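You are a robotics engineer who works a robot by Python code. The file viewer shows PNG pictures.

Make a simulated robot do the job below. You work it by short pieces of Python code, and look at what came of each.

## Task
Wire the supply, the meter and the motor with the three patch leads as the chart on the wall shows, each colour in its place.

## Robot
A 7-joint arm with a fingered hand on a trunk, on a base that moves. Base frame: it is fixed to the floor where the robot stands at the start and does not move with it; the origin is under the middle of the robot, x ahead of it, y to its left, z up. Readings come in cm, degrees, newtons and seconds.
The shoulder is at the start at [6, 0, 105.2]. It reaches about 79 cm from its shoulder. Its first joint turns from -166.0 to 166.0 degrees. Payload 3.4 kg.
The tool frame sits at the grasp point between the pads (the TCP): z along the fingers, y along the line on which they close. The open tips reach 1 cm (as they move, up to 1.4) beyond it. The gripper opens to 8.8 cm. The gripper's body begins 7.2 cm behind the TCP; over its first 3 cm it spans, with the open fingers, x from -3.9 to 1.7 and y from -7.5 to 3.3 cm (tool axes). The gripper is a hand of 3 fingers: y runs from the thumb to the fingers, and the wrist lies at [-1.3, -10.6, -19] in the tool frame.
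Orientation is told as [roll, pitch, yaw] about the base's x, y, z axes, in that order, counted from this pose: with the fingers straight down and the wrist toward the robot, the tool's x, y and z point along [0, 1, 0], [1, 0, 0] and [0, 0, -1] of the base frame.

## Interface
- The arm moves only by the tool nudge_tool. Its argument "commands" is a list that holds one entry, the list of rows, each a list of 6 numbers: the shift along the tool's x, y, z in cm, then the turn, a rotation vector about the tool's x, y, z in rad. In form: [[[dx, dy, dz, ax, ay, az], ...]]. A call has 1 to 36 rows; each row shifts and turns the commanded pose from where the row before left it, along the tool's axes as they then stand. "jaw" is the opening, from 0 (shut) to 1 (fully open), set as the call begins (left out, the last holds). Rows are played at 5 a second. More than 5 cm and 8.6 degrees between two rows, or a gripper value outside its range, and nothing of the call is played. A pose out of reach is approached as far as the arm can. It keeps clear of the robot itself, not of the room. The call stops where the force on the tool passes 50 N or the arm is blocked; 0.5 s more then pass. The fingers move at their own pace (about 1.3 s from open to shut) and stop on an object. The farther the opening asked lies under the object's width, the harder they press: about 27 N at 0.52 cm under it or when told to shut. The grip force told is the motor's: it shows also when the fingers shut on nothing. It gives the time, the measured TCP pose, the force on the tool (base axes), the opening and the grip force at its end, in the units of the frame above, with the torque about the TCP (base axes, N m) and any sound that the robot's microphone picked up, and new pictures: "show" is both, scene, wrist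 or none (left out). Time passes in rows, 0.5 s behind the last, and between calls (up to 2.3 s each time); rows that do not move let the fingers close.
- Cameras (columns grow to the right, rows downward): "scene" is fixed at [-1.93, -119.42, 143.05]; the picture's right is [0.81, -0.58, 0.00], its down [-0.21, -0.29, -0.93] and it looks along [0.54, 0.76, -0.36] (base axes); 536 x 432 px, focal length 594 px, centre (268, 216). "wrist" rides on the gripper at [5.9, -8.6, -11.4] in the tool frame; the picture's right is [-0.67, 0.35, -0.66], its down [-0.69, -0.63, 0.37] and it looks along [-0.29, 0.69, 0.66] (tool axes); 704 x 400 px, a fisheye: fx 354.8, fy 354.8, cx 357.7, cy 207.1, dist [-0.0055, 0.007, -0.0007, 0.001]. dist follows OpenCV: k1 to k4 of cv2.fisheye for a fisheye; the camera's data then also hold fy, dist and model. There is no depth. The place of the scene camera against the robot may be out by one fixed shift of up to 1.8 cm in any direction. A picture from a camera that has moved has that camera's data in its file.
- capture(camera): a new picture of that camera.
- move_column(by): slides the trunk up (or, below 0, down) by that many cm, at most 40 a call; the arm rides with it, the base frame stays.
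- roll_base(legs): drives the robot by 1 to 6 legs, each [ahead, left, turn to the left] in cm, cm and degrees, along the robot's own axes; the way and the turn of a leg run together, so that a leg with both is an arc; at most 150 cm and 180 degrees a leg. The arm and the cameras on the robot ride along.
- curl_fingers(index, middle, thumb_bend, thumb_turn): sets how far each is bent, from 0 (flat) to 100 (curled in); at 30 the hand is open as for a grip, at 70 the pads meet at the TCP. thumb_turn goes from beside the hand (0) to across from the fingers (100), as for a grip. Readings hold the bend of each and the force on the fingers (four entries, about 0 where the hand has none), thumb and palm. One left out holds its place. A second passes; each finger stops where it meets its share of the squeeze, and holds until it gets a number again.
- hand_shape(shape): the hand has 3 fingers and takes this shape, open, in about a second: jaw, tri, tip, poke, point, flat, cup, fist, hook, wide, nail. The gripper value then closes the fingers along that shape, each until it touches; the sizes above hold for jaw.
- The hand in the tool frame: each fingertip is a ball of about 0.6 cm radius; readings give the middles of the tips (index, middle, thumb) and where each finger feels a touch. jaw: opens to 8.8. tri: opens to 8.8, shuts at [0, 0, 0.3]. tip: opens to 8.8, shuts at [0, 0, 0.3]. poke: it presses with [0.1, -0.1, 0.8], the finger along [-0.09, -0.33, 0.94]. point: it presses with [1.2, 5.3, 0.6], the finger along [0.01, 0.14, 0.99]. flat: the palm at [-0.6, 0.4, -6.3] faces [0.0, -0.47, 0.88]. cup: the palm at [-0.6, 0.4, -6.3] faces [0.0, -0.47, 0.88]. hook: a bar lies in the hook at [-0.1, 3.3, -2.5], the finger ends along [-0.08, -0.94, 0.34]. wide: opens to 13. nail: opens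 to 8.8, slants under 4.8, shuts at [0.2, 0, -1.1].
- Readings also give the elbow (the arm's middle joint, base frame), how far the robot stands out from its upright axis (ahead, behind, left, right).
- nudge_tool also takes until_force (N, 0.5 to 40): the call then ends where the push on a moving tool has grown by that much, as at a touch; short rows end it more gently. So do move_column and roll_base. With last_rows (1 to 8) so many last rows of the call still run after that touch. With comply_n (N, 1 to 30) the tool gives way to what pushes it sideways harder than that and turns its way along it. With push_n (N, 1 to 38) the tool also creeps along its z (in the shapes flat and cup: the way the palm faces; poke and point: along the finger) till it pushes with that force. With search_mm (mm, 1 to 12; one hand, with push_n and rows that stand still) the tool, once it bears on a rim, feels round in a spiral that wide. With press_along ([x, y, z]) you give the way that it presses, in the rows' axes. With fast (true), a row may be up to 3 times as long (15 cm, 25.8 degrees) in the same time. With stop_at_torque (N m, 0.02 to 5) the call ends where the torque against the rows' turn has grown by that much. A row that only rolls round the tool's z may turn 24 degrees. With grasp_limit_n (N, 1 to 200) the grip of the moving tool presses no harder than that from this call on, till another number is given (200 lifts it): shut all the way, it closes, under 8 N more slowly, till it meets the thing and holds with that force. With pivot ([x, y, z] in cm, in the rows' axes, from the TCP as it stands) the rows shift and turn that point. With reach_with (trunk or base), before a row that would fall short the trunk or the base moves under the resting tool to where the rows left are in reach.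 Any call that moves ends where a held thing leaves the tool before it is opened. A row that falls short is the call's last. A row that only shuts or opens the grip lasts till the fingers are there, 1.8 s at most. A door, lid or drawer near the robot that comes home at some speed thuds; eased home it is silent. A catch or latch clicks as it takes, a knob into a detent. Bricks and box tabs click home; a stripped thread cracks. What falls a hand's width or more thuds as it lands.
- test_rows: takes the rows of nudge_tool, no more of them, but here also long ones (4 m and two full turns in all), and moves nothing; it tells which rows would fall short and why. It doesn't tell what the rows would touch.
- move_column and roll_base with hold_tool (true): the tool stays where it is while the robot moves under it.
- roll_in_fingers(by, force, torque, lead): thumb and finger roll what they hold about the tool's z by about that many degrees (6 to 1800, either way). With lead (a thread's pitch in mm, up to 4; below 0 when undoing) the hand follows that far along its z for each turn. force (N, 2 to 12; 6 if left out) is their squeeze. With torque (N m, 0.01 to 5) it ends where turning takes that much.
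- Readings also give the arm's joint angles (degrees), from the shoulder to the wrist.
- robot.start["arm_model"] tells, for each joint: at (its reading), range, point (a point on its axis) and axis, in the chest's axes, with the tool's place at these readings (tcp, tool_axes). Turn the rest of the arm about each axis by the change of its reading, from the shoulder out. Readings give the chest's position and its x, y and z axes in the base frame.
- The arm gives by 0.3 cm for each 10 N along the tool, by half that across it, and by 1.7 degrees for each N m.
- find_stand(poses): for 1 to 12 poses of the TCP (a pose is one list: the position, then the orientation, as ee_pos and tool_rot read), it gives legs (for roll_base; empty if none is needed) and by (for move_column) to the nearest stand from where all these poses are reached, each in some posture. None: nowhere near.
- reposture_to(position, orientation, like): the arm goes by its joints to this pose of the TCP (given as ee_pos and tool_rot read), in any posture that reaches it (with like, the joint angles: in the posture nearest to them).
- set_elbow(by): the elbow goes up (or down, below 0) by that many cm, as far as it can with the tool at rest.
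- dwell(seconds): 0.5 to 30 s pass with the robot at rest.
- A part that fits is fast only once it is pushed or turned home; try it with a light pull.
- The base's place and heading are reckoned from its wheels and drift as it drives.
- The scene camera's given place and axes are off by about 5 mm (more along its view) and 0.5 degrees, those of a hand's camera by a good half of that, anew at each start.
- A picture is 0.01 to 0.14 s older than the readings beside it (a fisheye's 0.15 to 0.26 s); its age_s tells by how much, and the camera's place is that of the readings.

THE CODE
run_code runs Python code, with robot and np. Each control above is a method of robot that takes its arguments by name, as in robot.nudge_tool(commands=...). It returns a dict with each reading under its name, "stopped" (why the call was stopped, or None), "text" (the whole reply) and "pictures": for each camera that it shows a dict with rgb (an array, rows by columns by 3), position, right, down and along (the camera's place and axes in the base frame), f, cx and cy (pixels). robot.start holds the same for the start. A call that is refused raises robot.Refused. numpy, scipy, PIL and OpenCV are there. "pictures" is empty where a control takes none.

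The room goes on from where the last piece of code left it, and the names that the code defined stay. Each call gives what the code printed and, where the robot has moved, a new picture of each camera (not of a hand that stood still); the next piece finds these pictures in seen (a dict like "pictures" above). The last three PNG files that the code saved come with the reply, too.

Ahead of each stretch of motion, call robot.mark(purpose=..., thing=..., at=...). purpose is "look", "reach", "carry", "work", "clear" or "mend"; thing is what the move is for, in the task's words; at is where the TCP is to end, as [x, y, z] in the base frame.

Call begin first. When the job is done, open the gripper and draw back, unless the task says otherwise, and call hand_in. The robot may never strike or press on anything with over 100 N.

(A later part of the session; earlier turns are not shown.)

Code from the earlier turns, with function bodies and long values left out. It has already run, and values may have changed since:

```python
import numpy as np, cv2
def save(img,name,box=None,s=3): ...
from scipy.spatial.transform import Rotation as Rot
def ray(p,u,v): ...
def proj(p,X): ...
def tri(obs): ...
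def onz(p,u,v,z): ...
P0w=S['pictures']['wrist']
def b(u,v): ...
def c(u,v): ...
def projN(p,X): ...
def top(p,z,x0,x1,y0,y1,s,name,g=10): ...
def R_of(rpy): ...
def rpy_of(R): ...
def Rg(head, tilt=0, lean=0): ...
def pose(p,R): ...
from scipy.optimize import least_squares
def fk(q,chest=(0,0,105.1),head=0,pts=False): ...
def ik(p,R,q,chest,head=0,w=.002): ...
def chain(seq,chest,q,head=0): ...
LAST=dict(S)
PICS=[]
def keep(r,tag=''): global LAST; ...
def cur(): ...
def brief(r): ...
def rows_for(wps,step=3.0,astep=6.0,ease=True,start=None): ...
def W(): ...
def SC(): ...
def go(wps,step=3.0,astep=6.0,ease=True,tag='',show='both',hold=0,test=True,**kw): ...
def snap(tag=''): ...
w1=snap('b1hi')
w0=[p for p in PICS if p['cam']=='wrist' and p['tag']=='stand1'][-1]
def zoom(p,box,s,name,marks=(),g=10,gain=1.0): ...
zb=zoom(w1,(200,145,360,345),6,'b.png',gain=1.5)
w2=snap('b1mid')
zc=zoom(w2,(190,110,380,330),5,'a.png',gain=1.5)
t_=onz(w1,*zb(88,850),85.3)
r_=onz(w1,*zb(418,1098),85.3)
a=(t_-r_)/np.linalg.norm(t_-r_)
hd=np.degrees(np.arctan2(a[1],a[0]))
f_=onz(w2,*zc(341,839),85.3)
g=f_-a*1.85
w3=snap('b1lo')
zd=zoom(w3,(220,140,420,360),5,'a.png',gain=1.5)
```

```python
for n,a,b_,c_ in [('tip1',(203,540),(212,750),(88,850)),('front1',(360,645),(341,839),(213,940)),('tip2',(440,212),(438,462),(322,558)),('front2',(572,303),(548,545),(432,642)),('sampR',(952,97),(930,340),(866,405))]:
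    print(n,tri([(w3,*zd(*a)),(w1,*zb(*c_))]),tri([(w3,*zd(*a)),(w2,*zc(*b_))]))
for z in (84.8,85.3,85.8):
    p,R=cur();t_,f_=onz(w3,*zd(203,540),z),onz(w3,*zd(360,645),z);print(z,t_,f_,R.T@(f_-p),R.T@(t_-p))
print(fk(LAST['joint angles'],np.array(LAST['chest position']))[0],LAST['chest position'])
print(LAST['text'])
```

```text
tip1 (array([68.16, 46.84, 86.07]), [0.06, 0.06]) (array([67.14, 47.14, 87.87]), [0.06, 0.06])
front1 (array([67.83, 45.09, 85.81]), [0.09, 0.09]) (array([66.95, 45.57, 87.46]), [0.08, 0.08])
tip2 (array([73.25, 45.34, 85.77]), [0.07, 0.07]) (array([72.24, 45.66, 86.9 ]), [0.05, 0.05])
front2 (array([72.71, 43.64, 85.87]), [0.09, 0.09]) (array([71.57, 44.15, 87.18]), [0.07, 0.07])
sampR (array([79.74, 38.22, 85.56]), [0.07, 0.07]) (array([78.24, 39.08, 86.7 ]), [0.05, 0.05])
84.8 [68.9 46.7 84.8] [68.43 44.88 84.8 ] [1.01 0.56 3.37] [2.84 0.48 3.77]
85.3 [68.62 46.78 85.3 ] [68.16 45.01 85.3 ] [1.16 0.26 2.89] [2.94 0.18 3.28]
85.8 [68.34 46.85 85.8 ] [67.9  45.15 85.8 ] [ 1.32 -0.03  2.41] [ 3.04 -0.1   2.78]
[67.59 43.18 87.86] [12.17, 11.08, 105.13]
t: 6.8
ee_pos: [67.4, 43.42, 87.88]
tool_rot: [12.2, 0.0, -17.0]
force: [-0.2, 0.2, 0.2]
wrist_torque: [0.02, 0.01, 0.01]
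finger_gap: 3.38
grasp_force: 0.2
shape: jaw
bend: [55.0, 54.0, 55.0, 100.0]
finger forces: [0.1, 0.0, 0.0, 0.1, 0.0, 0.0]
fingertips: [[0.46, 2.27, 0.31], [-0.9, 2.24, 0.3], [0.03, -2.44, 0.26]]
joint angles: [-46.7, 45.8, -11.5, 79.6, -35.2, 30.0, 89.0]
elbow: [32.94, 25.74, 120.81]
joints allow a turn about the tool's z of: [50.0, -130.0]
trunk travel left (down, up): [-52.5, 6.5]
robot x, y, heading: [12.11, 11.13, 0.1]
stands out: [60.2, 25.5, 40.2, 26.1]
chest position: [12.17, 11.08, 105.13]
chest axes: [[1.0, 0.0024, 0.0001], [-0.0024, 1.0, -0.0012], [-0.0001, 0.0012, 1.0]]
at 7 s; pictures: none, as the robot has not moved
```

```python
ch=np.array([12.17,11.08,105.13])
for q in ([-41.3, -4.8, -3.7, 88.5, -23.8, 67.2, 41.1],[-42.6, 33.5, -6.3, 80.4, -31.4, 38.8, 77.4],[-45.9, 39.4, -10.3, 83.2, -34.8, 31.9, 86.0],[-46.7, 45.8, -11.5, 79.6, -35.2, 30.0, 89.0]):
    a_,B=fk(q,ch,.13);print(a_,rpy_of(B))
def keep(r,tag=''):
    global LAST
    if 'ee_pos' in r: LAST=r;LOG.append({k:v for k,v in r.items() if k!='pictures'})
    for c_,p_ in r.get('pictures',{}).items():
        p_=dict(p_);p_['cam']=c_;p_['tag']=tag;p_['tp']=np.array(LAST['ee_pos']);p_['tR']=R_of(LAST['tool_rot']);p_['tips']=np.array(LAST['fingertips']);p_['q']=LAST['joint angles'];p_['chest']=LAST['chest position'];PICS.append(p_)
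    return r
LOG=[]
p,R=cur()
go([([p[0],p[1],85.4],None)],step=0.25,ease=False,until_force=2.0,show='scene',tag='b1touch')
w4=snap('b1touch')
ze=zoom(w4,(220,140,420,360),5,'a.png',gain=1.5)
print(LAST['text'])
```

```text
[ 54.06  31.59 119.23] [ 0.05 -0.04  0.14]
[66.68 42.4  97.33] [ 12.06   0.14 -14.95]
[66.73 42.52 91.34] [ 12.25  -0.05 -16.43]
[67.52 43.31 87.86] [ 12.21   0.   -17.07]
{'stopped': "stopped in row 4: the force on the tool changed by as much as was asked; the commanded pose now lies on the row's line, as far along as the tool got", 't': 8.1, 'ee_pos': [67.42, 43.26, 87.47], 'tool_rot': [12.1, 0.0, -17.0], 'force': [0.8, 1.8, 0.6], 'wrist_torque': [0.0, 0.0, -0.01], 'finger_gap': 3.39, 'grasp_force': 0.0, 'finger forces': [0.1, 0.1, 0.1, 0.0, 0.0, 0.0], 'fingertips': [[0.46, 2.27, 0.31], [-0.9, 2.24, 0.3], [0.03, -2.44, 0.26]], 'joint angles': [-46.9, 46.2, -11.8, 79.8, -35.3, 29.5, 89.3]}
  > joints allow a turn about the tool's z of: [50.0, -130.0]
  > stopped in row 4: the force on the tool changed by as much as was asked; the commanded pose now lies on the row's line, as far along as the tool got
t: 8.1
ee_pos: [67.42, 43.26, 87.47]
tool_rot: [12.1, 0.0, -17.0]
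force: [0.8, 1.8, 0.6]
wrist_torque: [0.0, 0.0, -0.01]
finger_gap: 3.39
grasp_force: 0.0
shape: jaw
bend: [55.0, 55.0, 55.0, 100.0]
finger forces: [0.1, 0.1, 0.1, 0.0, 0.0, 0.0]
fingertips: [[0.46, 2.27, 0.31], [-0.9, 2.24, 0.3], [0.03, -2.44, 0.26]]
joint angles: [-46.9, 46.2, -11.8, 79.8, -35.3, 29.5, 89.3]
elbow: [33.08, 25.79, 120.8]
joints allow a turn about the tool's z of: [50.0, -130.0]
trunk travel left (down, up): [-52.5, 6.5]
robot x, y, heading: [12.11, 11.13, 0.1]
stands out: [60.2, 25.5, 40.2, 26.1]
chest position: [12.16, 11.08, 105.13]
chest axes: [[1.0, 0.0024, 0.0002], [-0.0024, 1.0, -0.0012], [-0.0002, 0.0012, 1.0]]
stopped in row 4: the force on the tool changed by as much as was asked; the commanded pose now lies on the row's line, as far along as the tool got
at 8 s; pictures: scene, wrist, a.png
```

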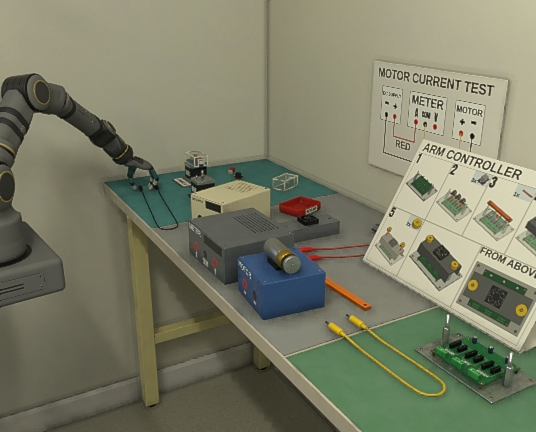

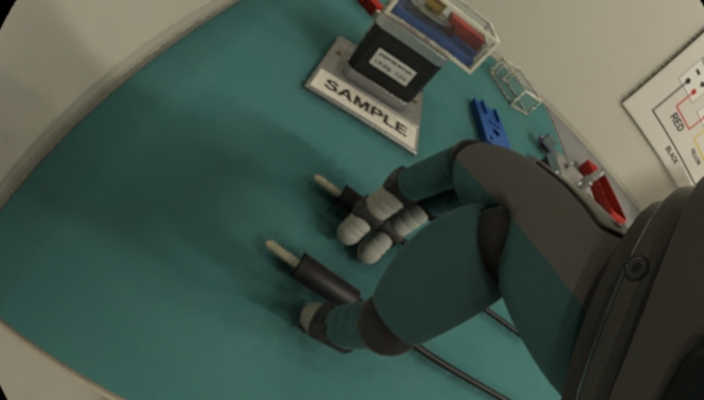

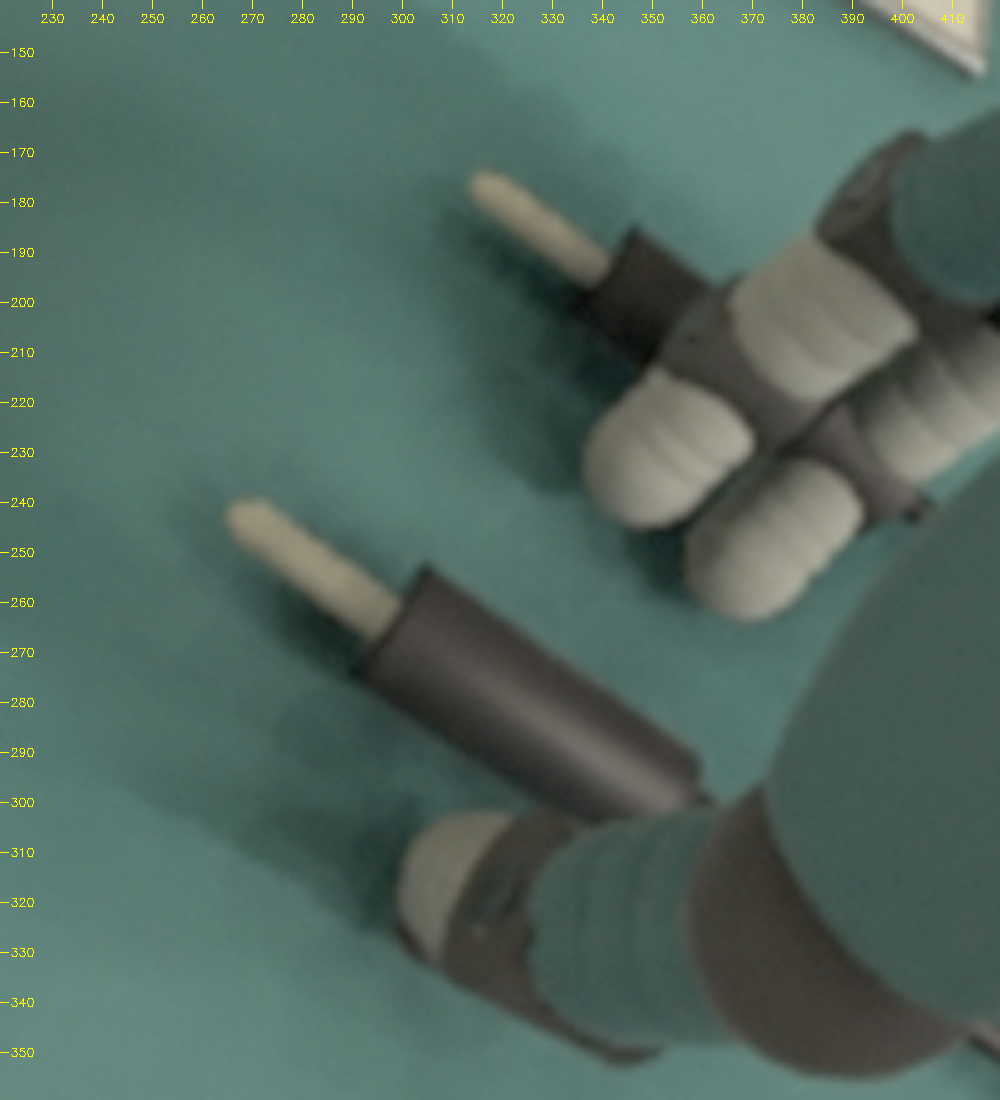

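```python
def handmask(p):
    m=np.full((400,704),255,'u1')
    cv2.fillPoly(m,[np.array([(704,175),(630,200),(560,155),(470,130),(395,160),(325,225),(350,275),(290,300),(290,335),(400,365),(500,310),(560,400),(704,400)])],0)
    return m
def campose(p): return np.array(p['position'],float),np.stack([p['right'],p['down'],p['along']],1)
def warp_to(pa,pb,z):
    # picture pb seen from pa, through the plane at height z (or far)
    u,v=np.meshgrid(np.arange(704),np.arange(400));D=rays(pa,u,v);o=pa['position']
    t=np.where(D[...,2]<-.05,(z-o[2])/np.minimum(D[...,2],-.05),80);t=np.minimum(t,80)
    X=o+D*t[...,None];U,V=projN(pb,X);return U.astype('f4'),V.astype('f4')
def rays(p,u,v):
    xd=(u-p['cx'])/p['f'];yd=(v-p['cy'])/p['fy'];td=np.hypot(xd,yd)+1e-9;k=p['dist'];t=td.copy()
    for _ in range(8): t=td/(1+k[0]*t**2+k[1]*t**4+k[2]*t**6+k[3]*t**8)
    d=np.stack([xd/td*np.sin(t),yd/td*np.sin(t),np.cos(t)],-1)
    return d@np.stack([p['right'],p['down'],p['along']])
def gray(p): return cv2.cvtColor(p['rgb'],cv2.COLOR_RGB2GRAY)
def track(ref,others,z,mask=None,n=250,q=.02):
    g0=gray(ref);m=handmask(ref) if mask is None else mask
    m=cv2.erode(m,np.ones((9,9),'u1'));m[:8]=0;m[-8:]=0;m[:,:20]=0;m[:,-20:]=0
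    pts=cv2.goodFeaturesToTrack(cv2.GaussianBlur(g0,(0,0),1),n,q,6,mask=m,blockSize=5)
    obs={i:[(0,*pts[i,0])] for i in range(len(pts))}
    for j,pb in enumerate(others):
        U,V=warp_to(ref,pb,z);g1=cv2.remap(gray(pb),U,V,cv2.INTER_CUBIC);m1=cv2.remap(cv2.erode(handmask(pb) if mask is None else mask,np.ones((9,9),'u1')),U,V,cv2.INTER_NEAREST)
        a,st,_=cv2.calcOpticalFlowPyrLK(g0,g1,pts,None,winSize=(13,13),maxLevel=2);bk,st2,er=cv2.calcOpticalFlowPyrLK(g1,g0,a,None,winSize=(13,13),maxLevel=2)
        for i in range(len(pts)):
            x,y=a[i,0]
            if st[i] and st2[i] and np.linalg.norm(bk[i]-pts[i])<.3 and 0<=x<703 and 0<=y<399 and m1[int(y),int(x)] and er[i]<10:
                obs[i].append((j+1,float(cv2.getRectSubPix(U,(1,1),(x,y))[0,0]),float(cv2.getRectSubPix(V,(1,1),(x,y))[0,0])))
    return [o for o in obs.values() if len(o)>1]
def moved(p,x):
    q=dict(p);D=Rot.from_rotvec(x[3:6]).as_matrix();tp=p['tp']
    q['position']=tp+x[:3]+D@(p['position']-tp);q['tp']=tp+x[:3];q['tR']=D@p['tR']
    for k in('right','down','along'): q[k]=D@p[k]
    return q
def ba(ps,tracks,sp=.13,sr=.12,spx=.35):
    n=len(ps)
    J=np.array([(i,o[0],o[1],o[2]) for i,t in enumerate(tracks) for o in t]);I=J[:,0].astype(int);C=J[:,1].astype(int)
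    def solve(x):
        qs=[moved(p,x[6*i:6*i+6]) for i,p in enumerate(ps)]
        D=np.zeros((len(J),3));O=np.zeros((len(J),3))
        for c_,q in enumerate(qs):
            k=C==c_;D[k]=rays(q,J[k,2],J[k,3]);O[k]=q['position']
        D/=np.linalg.norm(D,axis=1)[:,None]
        M=np.eye(3)-D[:,:,None]*D[:,None,:];A=np.zeros((len(tracks),3,3));b=np.zeros((len(tracks),3))
        np.add.at(A,I,M);np.add.at(b,I,np.einsum('nij,nj->ni',M,O));X=np.linalg.solve(A+1e-9*np.eye(3),b[...,None])[...,0]
        v=X[I]-O;v/=np.linalg.norm(v,axis=1)[:,None]
        return qs,X,np.cross(v,D)*355
    def f(x):
        e=solve(x)[2]/spx;m=np.linalg.norm(e,axis=1)+1e-9;e=e*(np.sqrt(2*np.log1p(m*m/2))/m)[:,None]
        return np.r_[e.ravel(),(x.reshape(n,6)/np.r_[[sp]*3,[np.radians(sr)]*3]).ravel()]
    s=least_squares(f,np.zeros(6*n),x_scale=np.tile([.1,.1,.1,.002,.002,.002],n));qs,X,e=solve(s.x)
    x=s.x.reshape(n,6).copy();x[:,3:]=np.degrees(x[:,3:]);print('corr\n',x,'\nmedian px',np.median(np.linalg.norm(e,axis=1)),np.bincount(C))
    return qs,X
man=[[(0,*zd(203,540)),(1,*zb(88,850)),(2,*zc(212,750)),(3,*ze(228,510))],[(0,*zd(360,645)),(1,*zb(213,940)),(2,*zc(341,839)),(3,*ze(393,622))],[(0,*zd(440,212)),(1,*zb(322,558)),(2,*zc(438,462)),(3,*ze(471,177))],[(0,*zd(572,303)),(1,*zb(432,642)),(2,*zc(548,545)),(3,*ze(606,272))]]
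tr=track(w3,[w1,w2,w4],85.5)
qs,X=ba([w3,w1,w2,w4],man+tr);print(X[:4]);print([q['tp'] for q in qs])
```

```text
corr
 [[-0.19 -0.07  0.24  0.13 -0.02  0.  ]
 [ 0.03  0.07 -0.13  0.    0.03 -0.09]
 [ 0.06 -0.1   0.25 -0.04  0.    0.01]
 [ 0.09  0.11 -0.36 -0.09 -0.02  0.07]] 
median px 0.12893366480679336 [83 40 69 40]
[[67.96 46.86 86.43]
 [67.53 45.19 86.41]
 [72.89 45.4  86.27]
 [72.31 43.75 86.42]]
[array([67.21, 43.35, 88.12]), array([66.64, 42.45, 97.14]), array([66.71, 42.52, 91.52]), array([67.51, 43.37, 87.11])]
at 8 s; pictures: none, as the robot has not moved
```

```python
def rel(d,n=1,rot=None,**kw):
    # n equal rows, total shift d in base axes
    p,R=cur();row=[float(v) for v in np.r_[R.T@np.array(d,float)/n,np.zeros(3) if rot is None else R.T@np.radians(rot)/n]]
    hold=kw.pop('hold',0);tag=kw.pop('tag','')
    r=keep(robot.nudge_tool(commands=[[row]*n+[[0.]*6]*hold],**kw),tag);brief(r);return r
rel([-0.2,0.05,-1.8],12,until_force=3.5,show='scene')
w5=snap('b1touch')
zf=zoom(w5,(220,140,420,360),5,'a.png',gain=1.5)
print(LAST['text'])
```

```text
{'stopped': "stopped in row 4: the force on the tool changed by as much as was asked; the commanded pose now lies on the row's line, as far along as the tool got", 't': 9.3, 'ee_pos': [67.27, 43.36, 87.44], 'tool_rot': [12.1, 0.0, -17.0], 'force': [0.1, -0.3, 0.6], 'wrist_torque': [0.03, -0.02, 0.01], 'finger_gap': 3.42, 'grasp_force': 0.1, 'finger forces': [0.1, 0.8, 0.0, 0.0, 0.0, 0.0], 'fingertips': [[0.46, 2.27, 0.31], [-0.9, 2.24, 0.3], [0.03, -2.44, 0.26]], 'joint angles': [-47.2, 46.1, -12.0, 80.0, -35.4, 29.5, 89.5]}
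  > touch: [-, [-1.28, 2.29, 1.04], -]
  > joints allow a turn about the tool's z of: [50.0, -130.0]
  > stopped in row 4: the force on the tool changed by as much as was asked; the commanded pose now lies on the row's line, as far along as the tool got
t: 9.3
ee_pos: [67.27, 43.36, 87.44]
tool_rot: [12.1, 0.0, -17.0]
force: [0.1, -0.3, 0.6]
wrist_torque: [0.03, -0.02, 0.01]
finger_gap: 3.42
grasp_force: 0.1
shape: jaw
bend: [55.0, 55.0, 54.0, 100.0]
finger forces: [0.1, 0.8, 0.0, 0.0, 0.0, 0.0]
fingertips: [[0.46, 2.27, 0.31], [-0.9, 2.24, 0.3], [0.03, -2.44, 0.26]]
touch: [-, [-1.28, 2.29, 1.04], -]
joint angles: [-47.2, 46.1, -12.0, 80.0, -35.4, 29.5, 89.5]
elbow: [33.01, 26.27, 120.38]
joints allow a turn about the tool's z of: [50.0, -130.0]
trunk travel left (down, up): [-52.5, 6.5]
robot x, y, heading: [12.11, 11.13, 0.1]
stands out: [60.1, 25.5, 40.2, 26.1]
chest position: [12.16, 11.07, 105.13]
chest axes: [[1.0, 0.0024, 0.0002], [-0.0024, 1.0, -0.0011], [-0.0002, 0.0011, 1.0]]
stopped in row 4: the force on the tool changed by as much as was asked; the commanded pose now lies on the row's line, as far along as the tool got
at 9 s; pictures: scene, wrist, a.png
```

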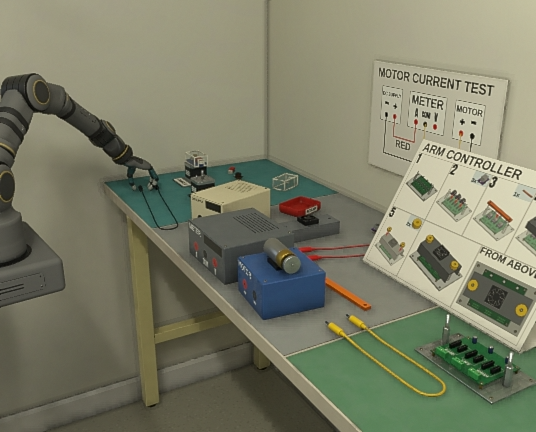

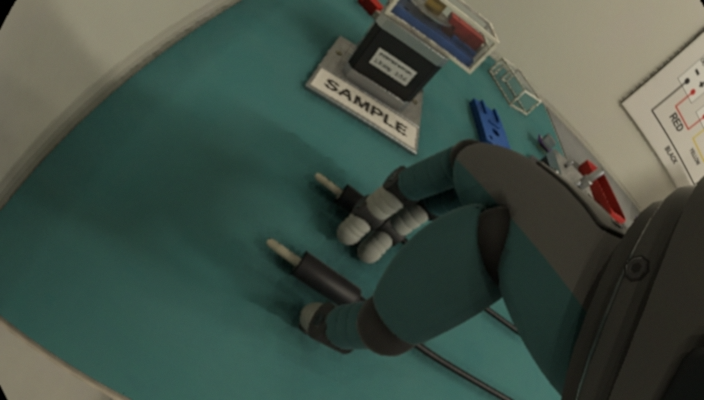

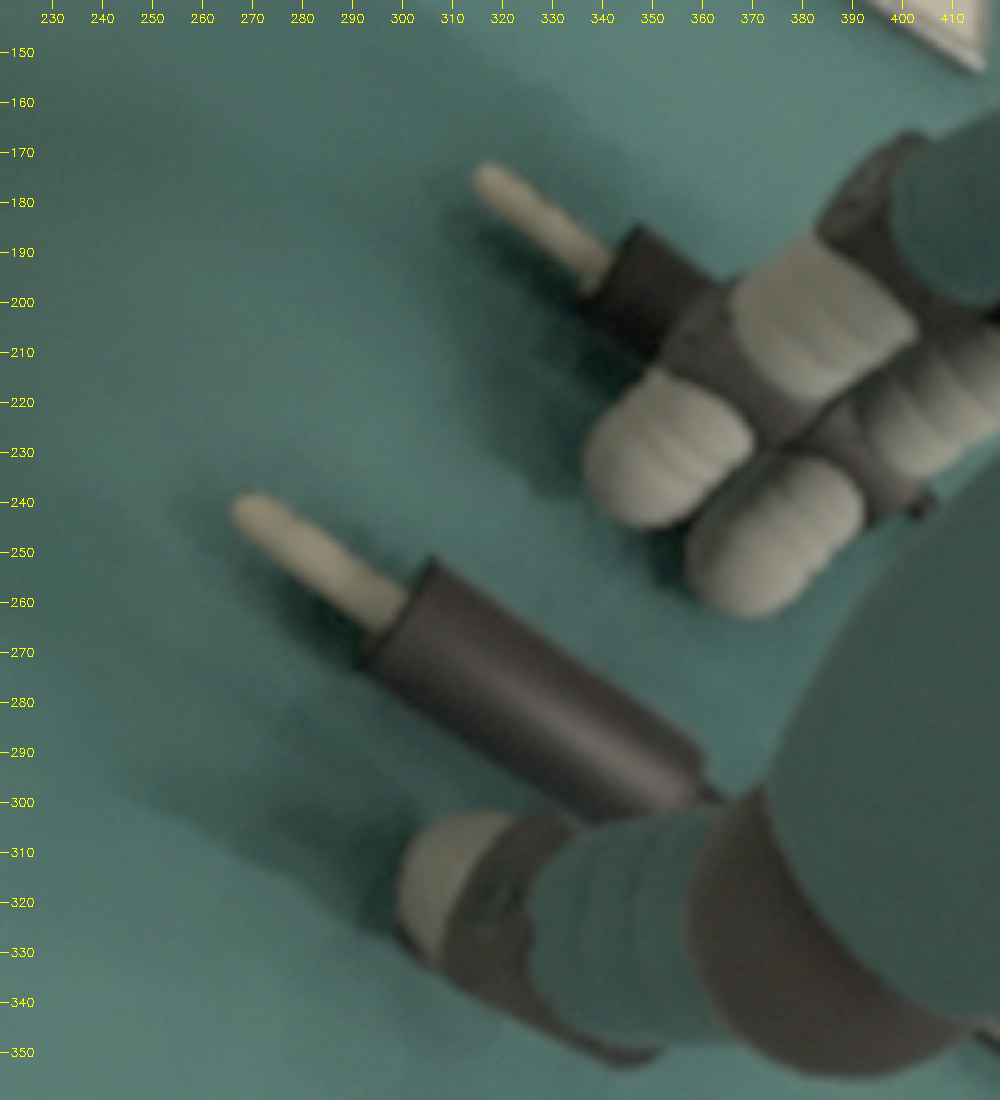

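```python
p,R=cur()
for z in (86.6,86.75,86.9):
    t_=onz(w5,*zf(232,500),z);c1,c2=onz(w5,*zf(433,556),z),onz(w5,*zf(362,660),z);f_=(c1+c2)/2;r1=onz(w5,*zf(703,752),z)
    print(z,'tip',R.T@(t_-p),'front',R.T@(f_-p),'rearcorner',R.T@(r1-p),'pin',np.linalg.norm(t_-f_).round(2),'body',np.linalg.norm(r1-c1).round(2))
    o,d1=ray(w5,*zf(433,556));o,d2=ray(w5,*zf(362,660));print('dia',np.linalg.norm(d1-d2)*np.linalg.norm(f_-o), 'head',np.degrees(np.arctan2(*(r1-c1)[[1,0]]))+180)
```

```text
86.6 tip [ 3.18 -0.4   1.54] front [ 1.48 -0.28  1.18] rearcorner [-1.59  0.33  0.52] pin 1.74 body 3.12
dia 1.119878843527876 head 72.08749061403658
86.75 tip [ 3.21 -0.5   1.39] front [ 1.53 -0.38  1.03] rearcorner [-1.51  0.23  0.38] pin 1.73 body 3.08
dia 1.1073189650658801 head 72.03564247997313
86.9 tip [ 3.24 -0.59  1.25] front [ 1.58 -0.47  0.89] rearcorner [-1.42  0.13  0.25] pin 1.7 body 3.05
dia 1.0946714215649112 head 72.04052390952589
at 9 s; pictures: none, as the robot has not moved
```

```python
# tool +y rotation that lowers the +x side (less tilt)
R=cur()[1];dv=Rot.from_matrix(Rg(73,12).T@Rg(72.5,7)).as_rotvec();print(np.degrees(dv))
r=keep(robot.nudge_tool(commands=[[[0,-0.2,0.02,*[float(v) for v in dv/2]]]*2],pivot=[-1.0,0,0.9]));brief(r)
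r=keep(robot.nudge_tool(commands=[[[0.]*6]*3],jaw=0.0,show='scene'));brief(r)
w6=snap('b1grip')
zg=zoom(w6,(220,140,420,360),5,'a.png',gain=1.5)
```

```text
[-0.08 -5.    0.49]
{'stopped': None, 't': 10.4, 'ee_pos': [67.07, 43.6, 87.31], 'tool_rot': [6.7, -0.1, -17.5], 'force': [0.1, -0.6, 1.4], 'wrist_torque': [-0.02, -0.05, 0.0], 'finger_gap': 3.43, 'grasp_force': 0.1, 'finger forces': [0.0, 1.2, 0.0, 0.0, 0.0, 0.0], 'fingertips': [[0.46, 2.27, 0.31], [-0.88, 2.23, 0.3], [0.03, -2.44, 0.26]], 'joint angles': [-47.7, 48.5, -10.9, 75.0, -34.8, 37.1, 86.6]}
  > touch: [-, [-1.38, 2.07, 1.02], -]
  > joints allow a turn about the tool's z of: [40.0, -130.0]
{'stopped': None, 't': 12.4, 'ee_pos': [66.92, 43.69, 87.36], 'tool_rot': [7.0, -0.1, -17.4], 'force': [-1.2, 0.5, 3.1], 'wrist_torque': [0.0, -0.02, 0.02], 'finger_gap': 0.44, 'grasp_force': 26.6, 'finger forces': [14.5, 8.9, 0.1, 0.1, 24.3, 0.1], 'fingertips': [[0.45, 0.66, 0.28], [-0.98, 0.74, 0.3], [-0.01, -0.98, 0.22]], 'joint angles': [-47.7, 48.4, -10.8, 75.0, -34.8, 37.1, 86.5]}
  > mean force: [0.5, -0.27, 1.54]
  > touch: [[0.49, 0.47, 0.41], [-1.0, 0.51, 0.4], [-0.03, -0.67, 0.32]]
  > joints allow a turn about the tool's z of: [40.0, -130.0]
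at 12 s; pictures: scene, wrist, a.png
```

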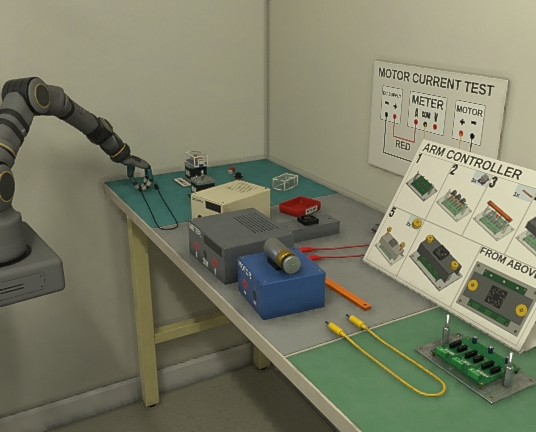

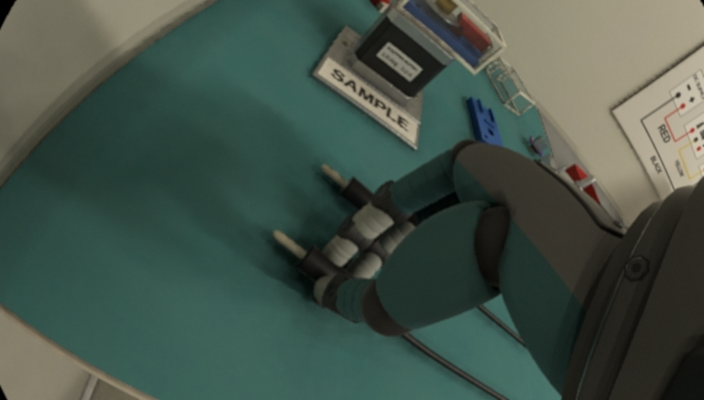

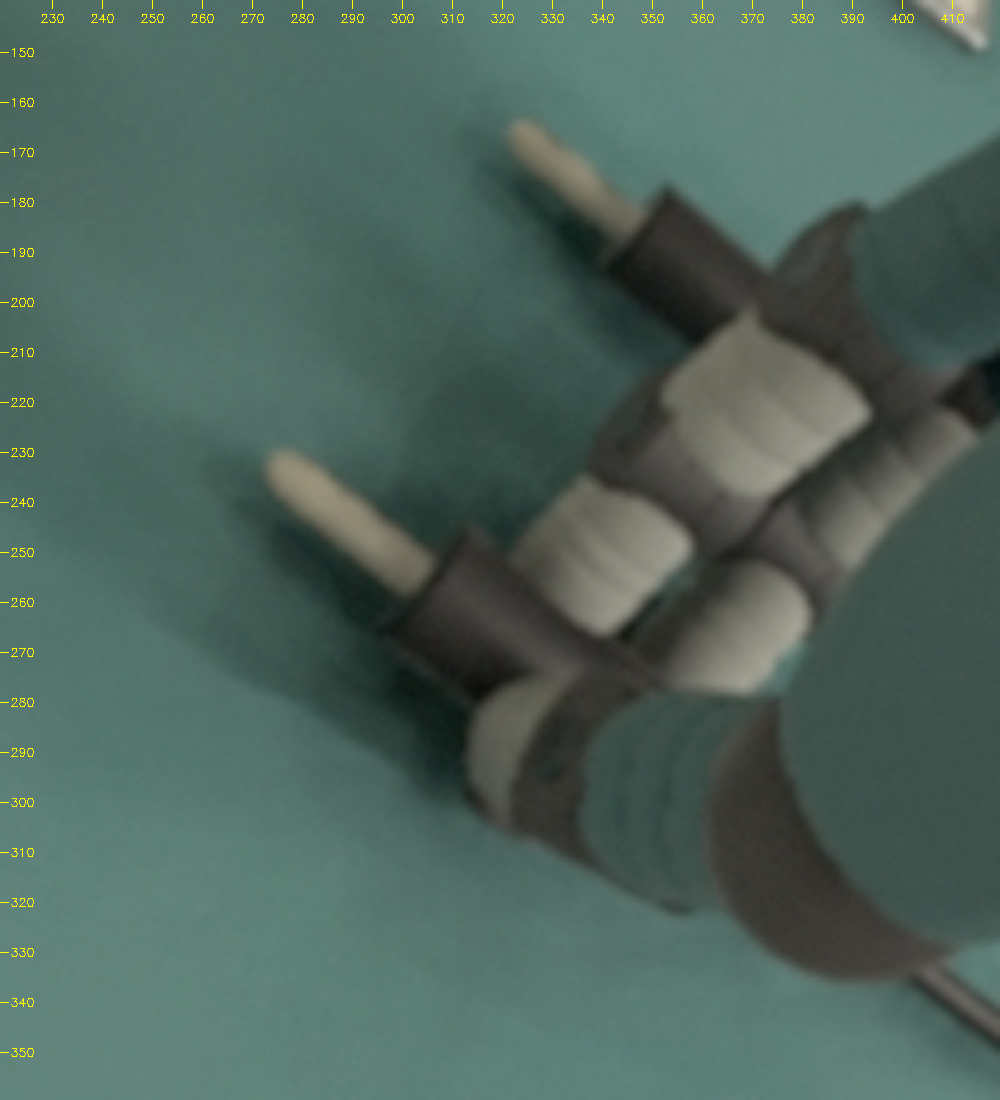

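```python
ZT=86.3
def onplane(p,u,v,X0,n):
    o,d=ray(p,u,v);return o+d*((np.array(X0)-o)@n)/(d@n)
def bb(u,v): return (300+(u+.5)/5-.5,150+(v+.5)/5-.5)
A_=onz(P0w,*bb(125,572),ZT);B_=onz(P0w,*bb(335,715),ZT);e=(B_-A_)/np.linalg.norm(B_-A_);n=np.array([-e[1],e[0],0]);print(A_,B_,n,np.degrees(np.arctan2(n[1],n[0])))
print('sup-',onplane(P0w,*bb(257,605),A_,n),'sup+',onplane(P0w,*bb(360,672),A_,n),'top',onplane(P0w,*bb(303,500),A_,n))
zh=zoom(w0,(340,300,520,400),7,'a.png',gain=1.3)
print(onz(w0,353,371,ZT),onz(w0,415,390,ZT))
p,R=cur()
def in_tool_y(w,u,v,y):
    o,d=ray(w,u,v);o=w['tR'].T@(o-w['tp']);d=w['tR'].T@d;return o+d*(y-o[1])/d[1]
for y in (-.05,-.15,-.25): print(y,in_tool_y(w6,*zg(268,460),y),in_tool_y(w6,*zg(426,580),y))
print(R.T@(onz(w6,*zg(268,460),86.85)-p),R.T@(onz(w6,*zg(426,580),86.85)-p))
```

```text
[64.99  7.51 86.3 ] [66.44 -2.08 86.3 ] [0.99 0.15 0.  ] 8.597949006575286
sup- [65.5   4.13 89.13] sup+ [66.18 -0.35 89.35] top [65.01  7.37 94.88]
[65.11  5.08 86.3 ] [68.98 -9.92 86.3 ]
-0.05 [ 3.28 -0.05  1.19] [ 1.57 -0.05  0.9 ]
-0.15 [ 3.31 -0.15  1.04] [ 1.62 -0.15  0.75]
-0.25 [ 3.34 -0.25  0.89] [ 1.67 -0.25  0.61]
[ 3.33 -0.23  0.92] [ 1.63 -0.18  0.71]
at 12 s; pictures: a.png
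```

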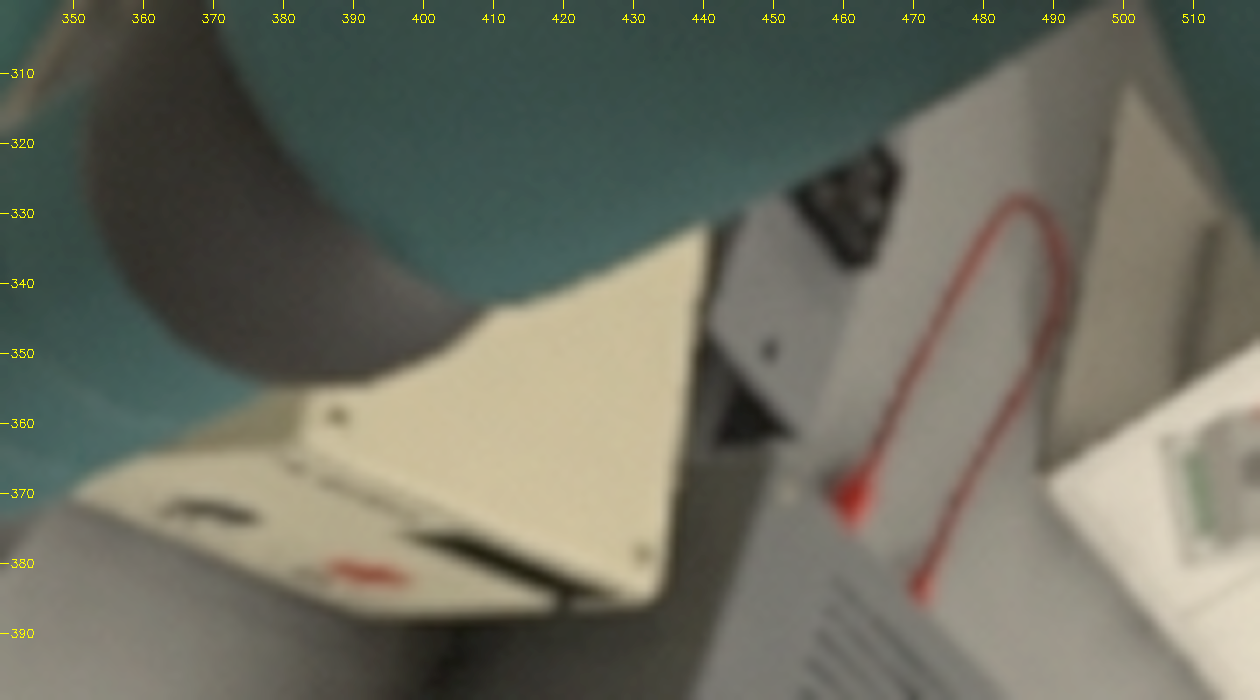

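```python
robot.mark(purpose='carry',thing='black lead, first plug to supply −',at=[63.9,3.9,89.8])
go([([66.7,43,91],Rg(72,7)),([63,30,98],Rg(55,8)),([56,13,95],Rg(22,9))],step=2.6,show='scene',tag='c1',hold=1)
wa=snap('c1a')
r=keep(robot.dwell(seconds=0.5));brief(r)
w7=snap('c1')
print(np.abs(wa['rgb'].astype(int)-w7['rgb']).mean(),wa['position'],w7['position'])
t=track(w7,[wa],86.3);print(np.median([np.subtract(o[1][1:],o[0][1:]) for o in t],0))
save(w7['rgb'],'a.png',None,2)
```

```text
{'stopped': None, 't': 16.3, 'ee_pos': [55.97, 12.95, 94.97], 'tool_rot': [9.1, 0.0, -68.3], 'force': [0.2, -0.3, -0.7], 'wrist_torque': [-0.02, 0.0, -0.02], 'finger_gap': 0.45, 'grasp_force': 26.7, 'finger forces': [13.7, 8.9, 0.1, 0.1, 22.7, 0.1], 'fingertips': [[0.45, 0.66, 0.28], [-0.91, 0.83, 0.34], [0.03, -0.9, 0.18]], 'joint angles': [-45.6, 5.3, -28.0, 125.1, -46.8, 49.6, 120.6]}
  > touch: [[0.49, 0.53, 0.39], [-0.93, 0.47, 0.38], [-0.03, -0.53, 0.3]]
  > joints allow a turn about the tool's z of: [140.0, -70.0]
{'stopped': None, 't': 16.8, 'ee_pos': [55.97, 12.97, 94.99], 'tool_rot': [9.1, 0.0, -68.3], 'force': [0.3, -0.7, -0.1], 'wrist_torque': [0.0, 0.0, -0.01], 'finger_gap': 0.45, 'grasp_force': 26.8, 'finger forces': [13.6, 8.8, 0.1, 0.1, 22.6, 0.0], 'fingertips': [[0.45, 0.66, 0.28], [-0.91, 0.83, 0.34], [0.03, -0.9, 0.18]], 'joint angles': [-45.6, 5.3, -28.0, 125.0, -46.7, 49.7, 120.5]}
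  > mean force: [0.22, -0.03, -0.07]
  > touch: [[0.51, 0.54, 0.4], [-0.96, 0.55, 0.29], [0.0, -0.63, 0.31]]
8.355651041666667 [ 56.44  22.27 107.3 ] [ 56.45  22.3  107.32]
[3.54 4.44]
at 17 s; pictures: scene, wrist, a.png
```

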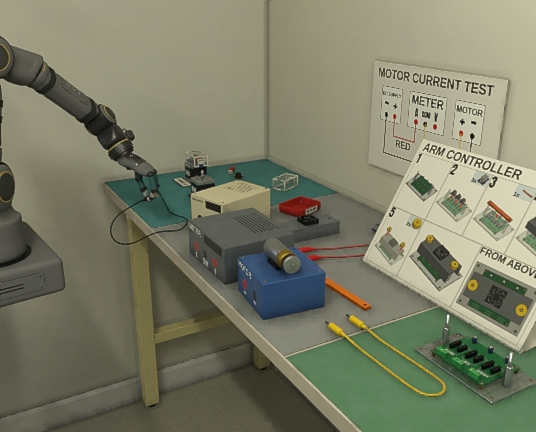

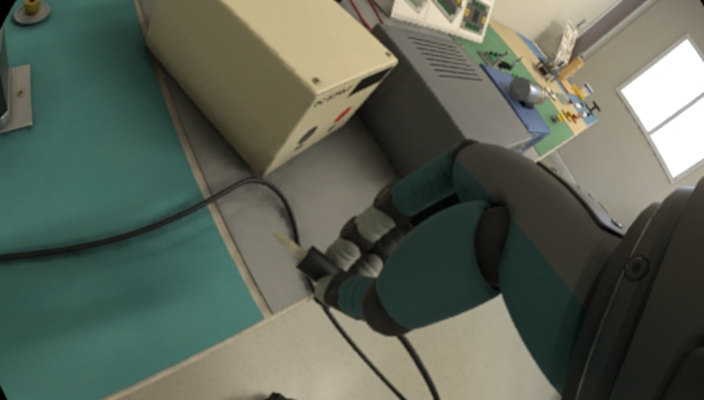

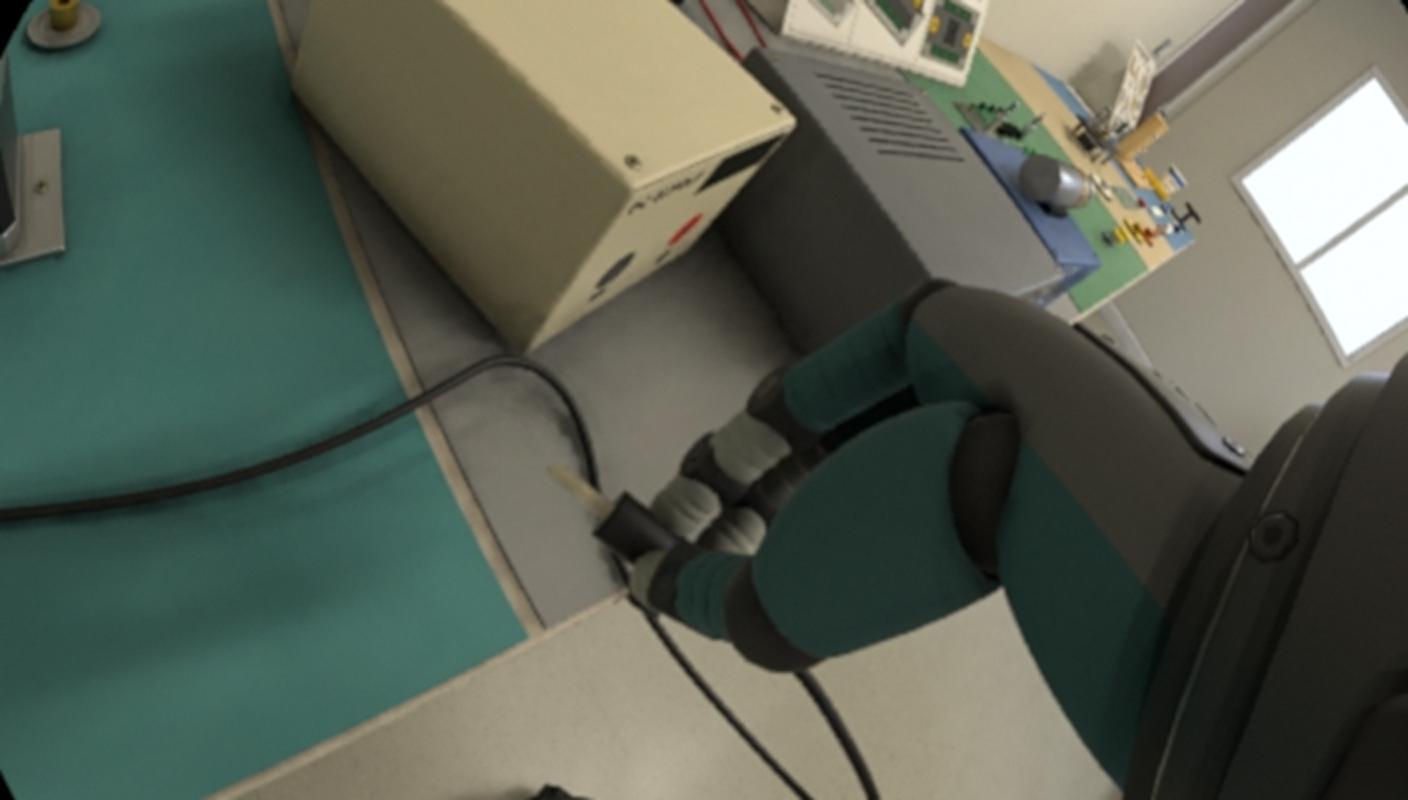

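```python
def look(tag='',dw=0.5):
    keep(robot.dwell(seconds=dw));w=snap(tag);return w
zi=zoom(w7,(250,40,410,185),7,'a.png',gain=1.2)
zj=zoom(w7,(262,215,362,305),10,'b.png',gain=1.3)
save(SC()['rgb'],'c.png',(90,150,290,290),5)
```

```text
at 17 s; pictures: a.png, b.png, c.png
```

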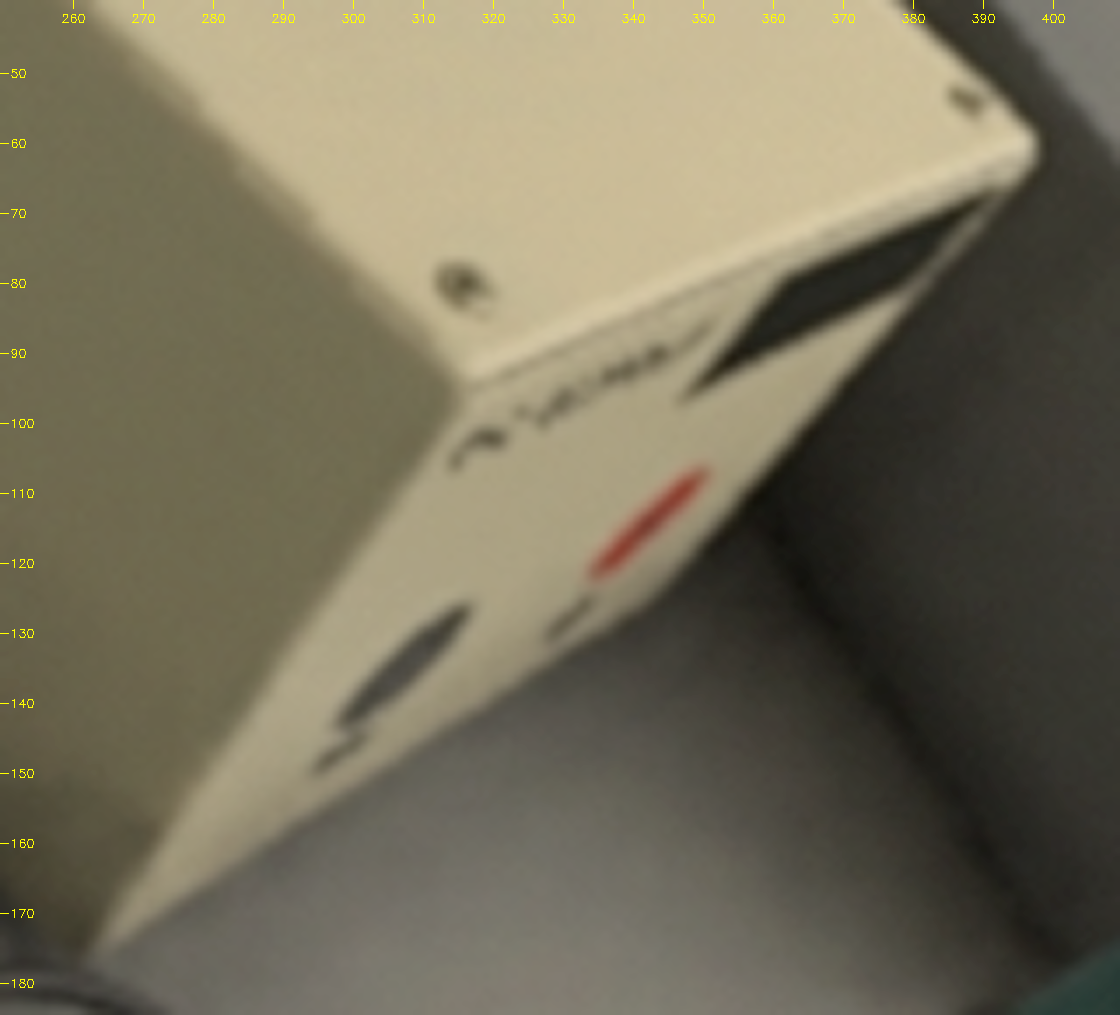

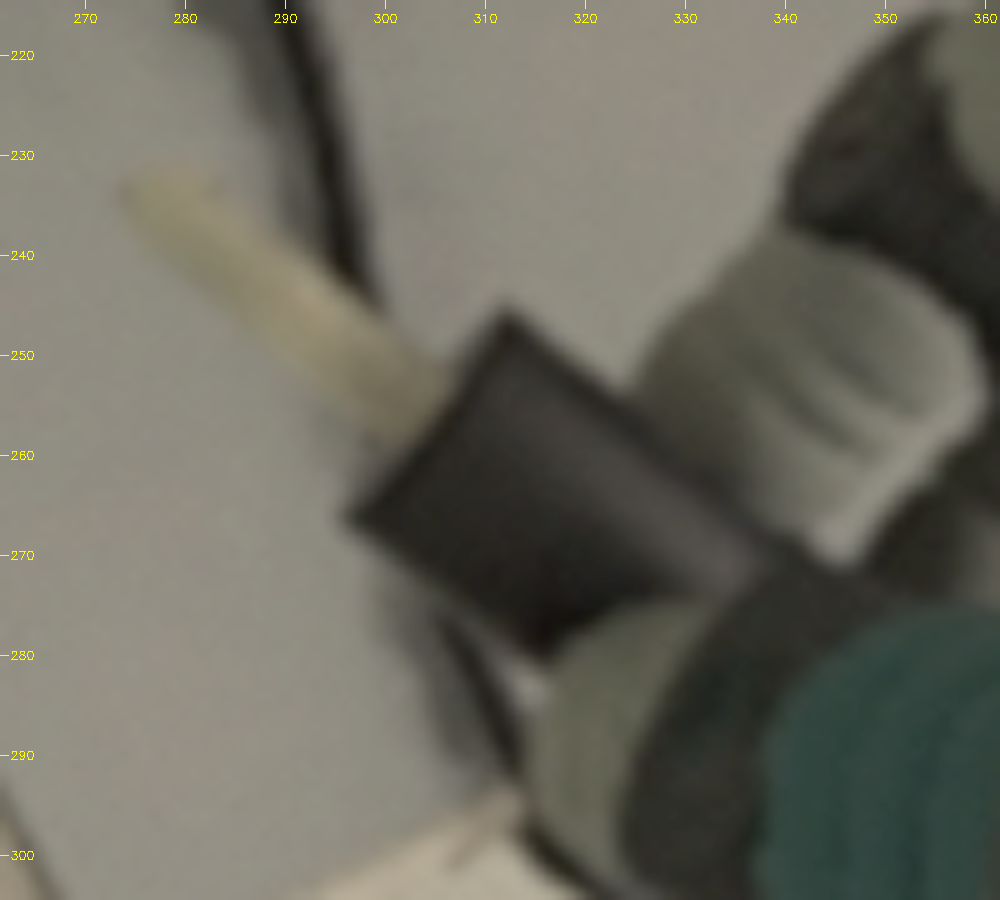

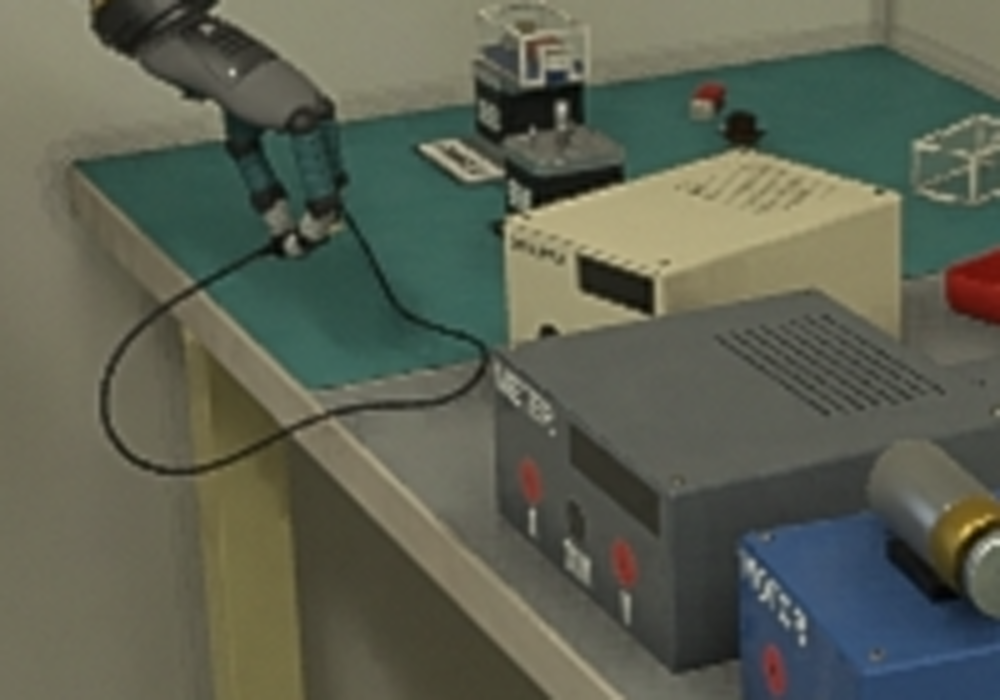

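```python
A_=onz(w7,*zi(90,957),ZT);B_=onz(w7,*zi(655,600),ZT);e=(B_-A_)/np.linalg.norm(B_-A_);n=np.array([-e[1],e[0],0]);print(A_,B_,np.degrees(np.arctan2(n[1],n[0])))
print('sup-',onplane(w7,*zi(405,665),A_,n),'sup+',onplane(w7,*zi(650,523),A_,n))
print(tri([(w7,*zi(405,665)),(P0w,*bb(257,605))]),tri([(w7,*zi(650,523)),(P0w,*bb(360,672))]))
for y in (0,-.1,-.2): print(y,in_tool_y(w7,*zj(135,178),y),in_tool_y(w7,*zj(424,410),y))
def pose_for(sock,head,back,tip,ax,lean=0,up=0):
    # tool pose that lays the plug (tip, ax in the tool frame) on the socket's axis, its tip 'back' cm before the face
    h=np.radians(head);a=np.array([np.cos(h),np.sin(h),0]);ax=np.array(ax,float)/np.linalg.norm(ax)
    R=Rg(head,0,lean);m=Rot.align_vectors([[1,0,0]],[ax])[0].as_matrix();R=R@m
    return np.array(sock,float)-a*back+np.array([0,0,up])-R@np.array(tip,float),R
TIP=np.array([3.25,-0.1,1.0]);PAX=np.array([1,0,.165])
p_,R_=pose_for([65.5,4.1,89.4],9,6.5,TIP,PAX);print(p_,rpy_of(R_))
```

```text
[64.84  7.34 86.3 ] [66.88 -4.1  86.3 ] 10.110803622384541
sup- [65.43  4.02 89.48] sup+ [66.3  -0.82 89.58]
(array([65.22,  4.33, 89.66]), [0.12, 0.12]) (array([65.86, -0.05, 90.02]), [0.18, 0.18])
0 [3.11 0.   1.16] [1.49 0.   0.96]
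-0.1 [ 3.14 -0.1   1.01] [ 1.54 -0.1   0.81]
-0.2 [ 3.17 -0.2   0.86] [ 1.59 -0.2   0.66]
[55.77  2.46 89.86] [  9.37   0.   -81.  ]
at 17 s; pictures: none, as the robot has not moved
```

```python
p_,R_=pose_for([65.4,4.1,89.5],10,6.5,TIP,PAX)
go([(p_,R_)],step=2.4,show=None)
w8=look('s-pre')
zi2=zoom(w8,(200,60,380,300),4,'a.png',gain=1.2,marks=[[65.4,4.1,89.5]])
```

```text
{'stopped': None, 't': 19.1, 'ee_pos': [55.54, 2.16, 89.94], 'tool_rot': [9.3, -0.1, -80.1], 'force': [0.2, -0.1, 0.8], 'wrist_torque': [-0.01, 0.01, -0.03], 'finger_gap': 0.45, 'grasp_force': 26.8, 'finger forces': [13.6, 9.1, 0.1, 0.0, 23.0, 0.1], 'fingertips': [[0.45, 0.66, 0.28], [-0.9, 0.77, 0.27], [-0.01, -1.04, 0.17]], 'joint angles': [-35.0, 14.4, -35.5, 127.8, -49.5, 36.6, 124.3]}
  > touch: [[0.43, 0.41, 0.4], [-1.04, 0.6, 0.22], [0.06, -0.58, 0.36]]
  > joints allow a turn about the tool's z of: [150.0, -30.0]
at 20 s; pictures: scene, wrist, a.png
```

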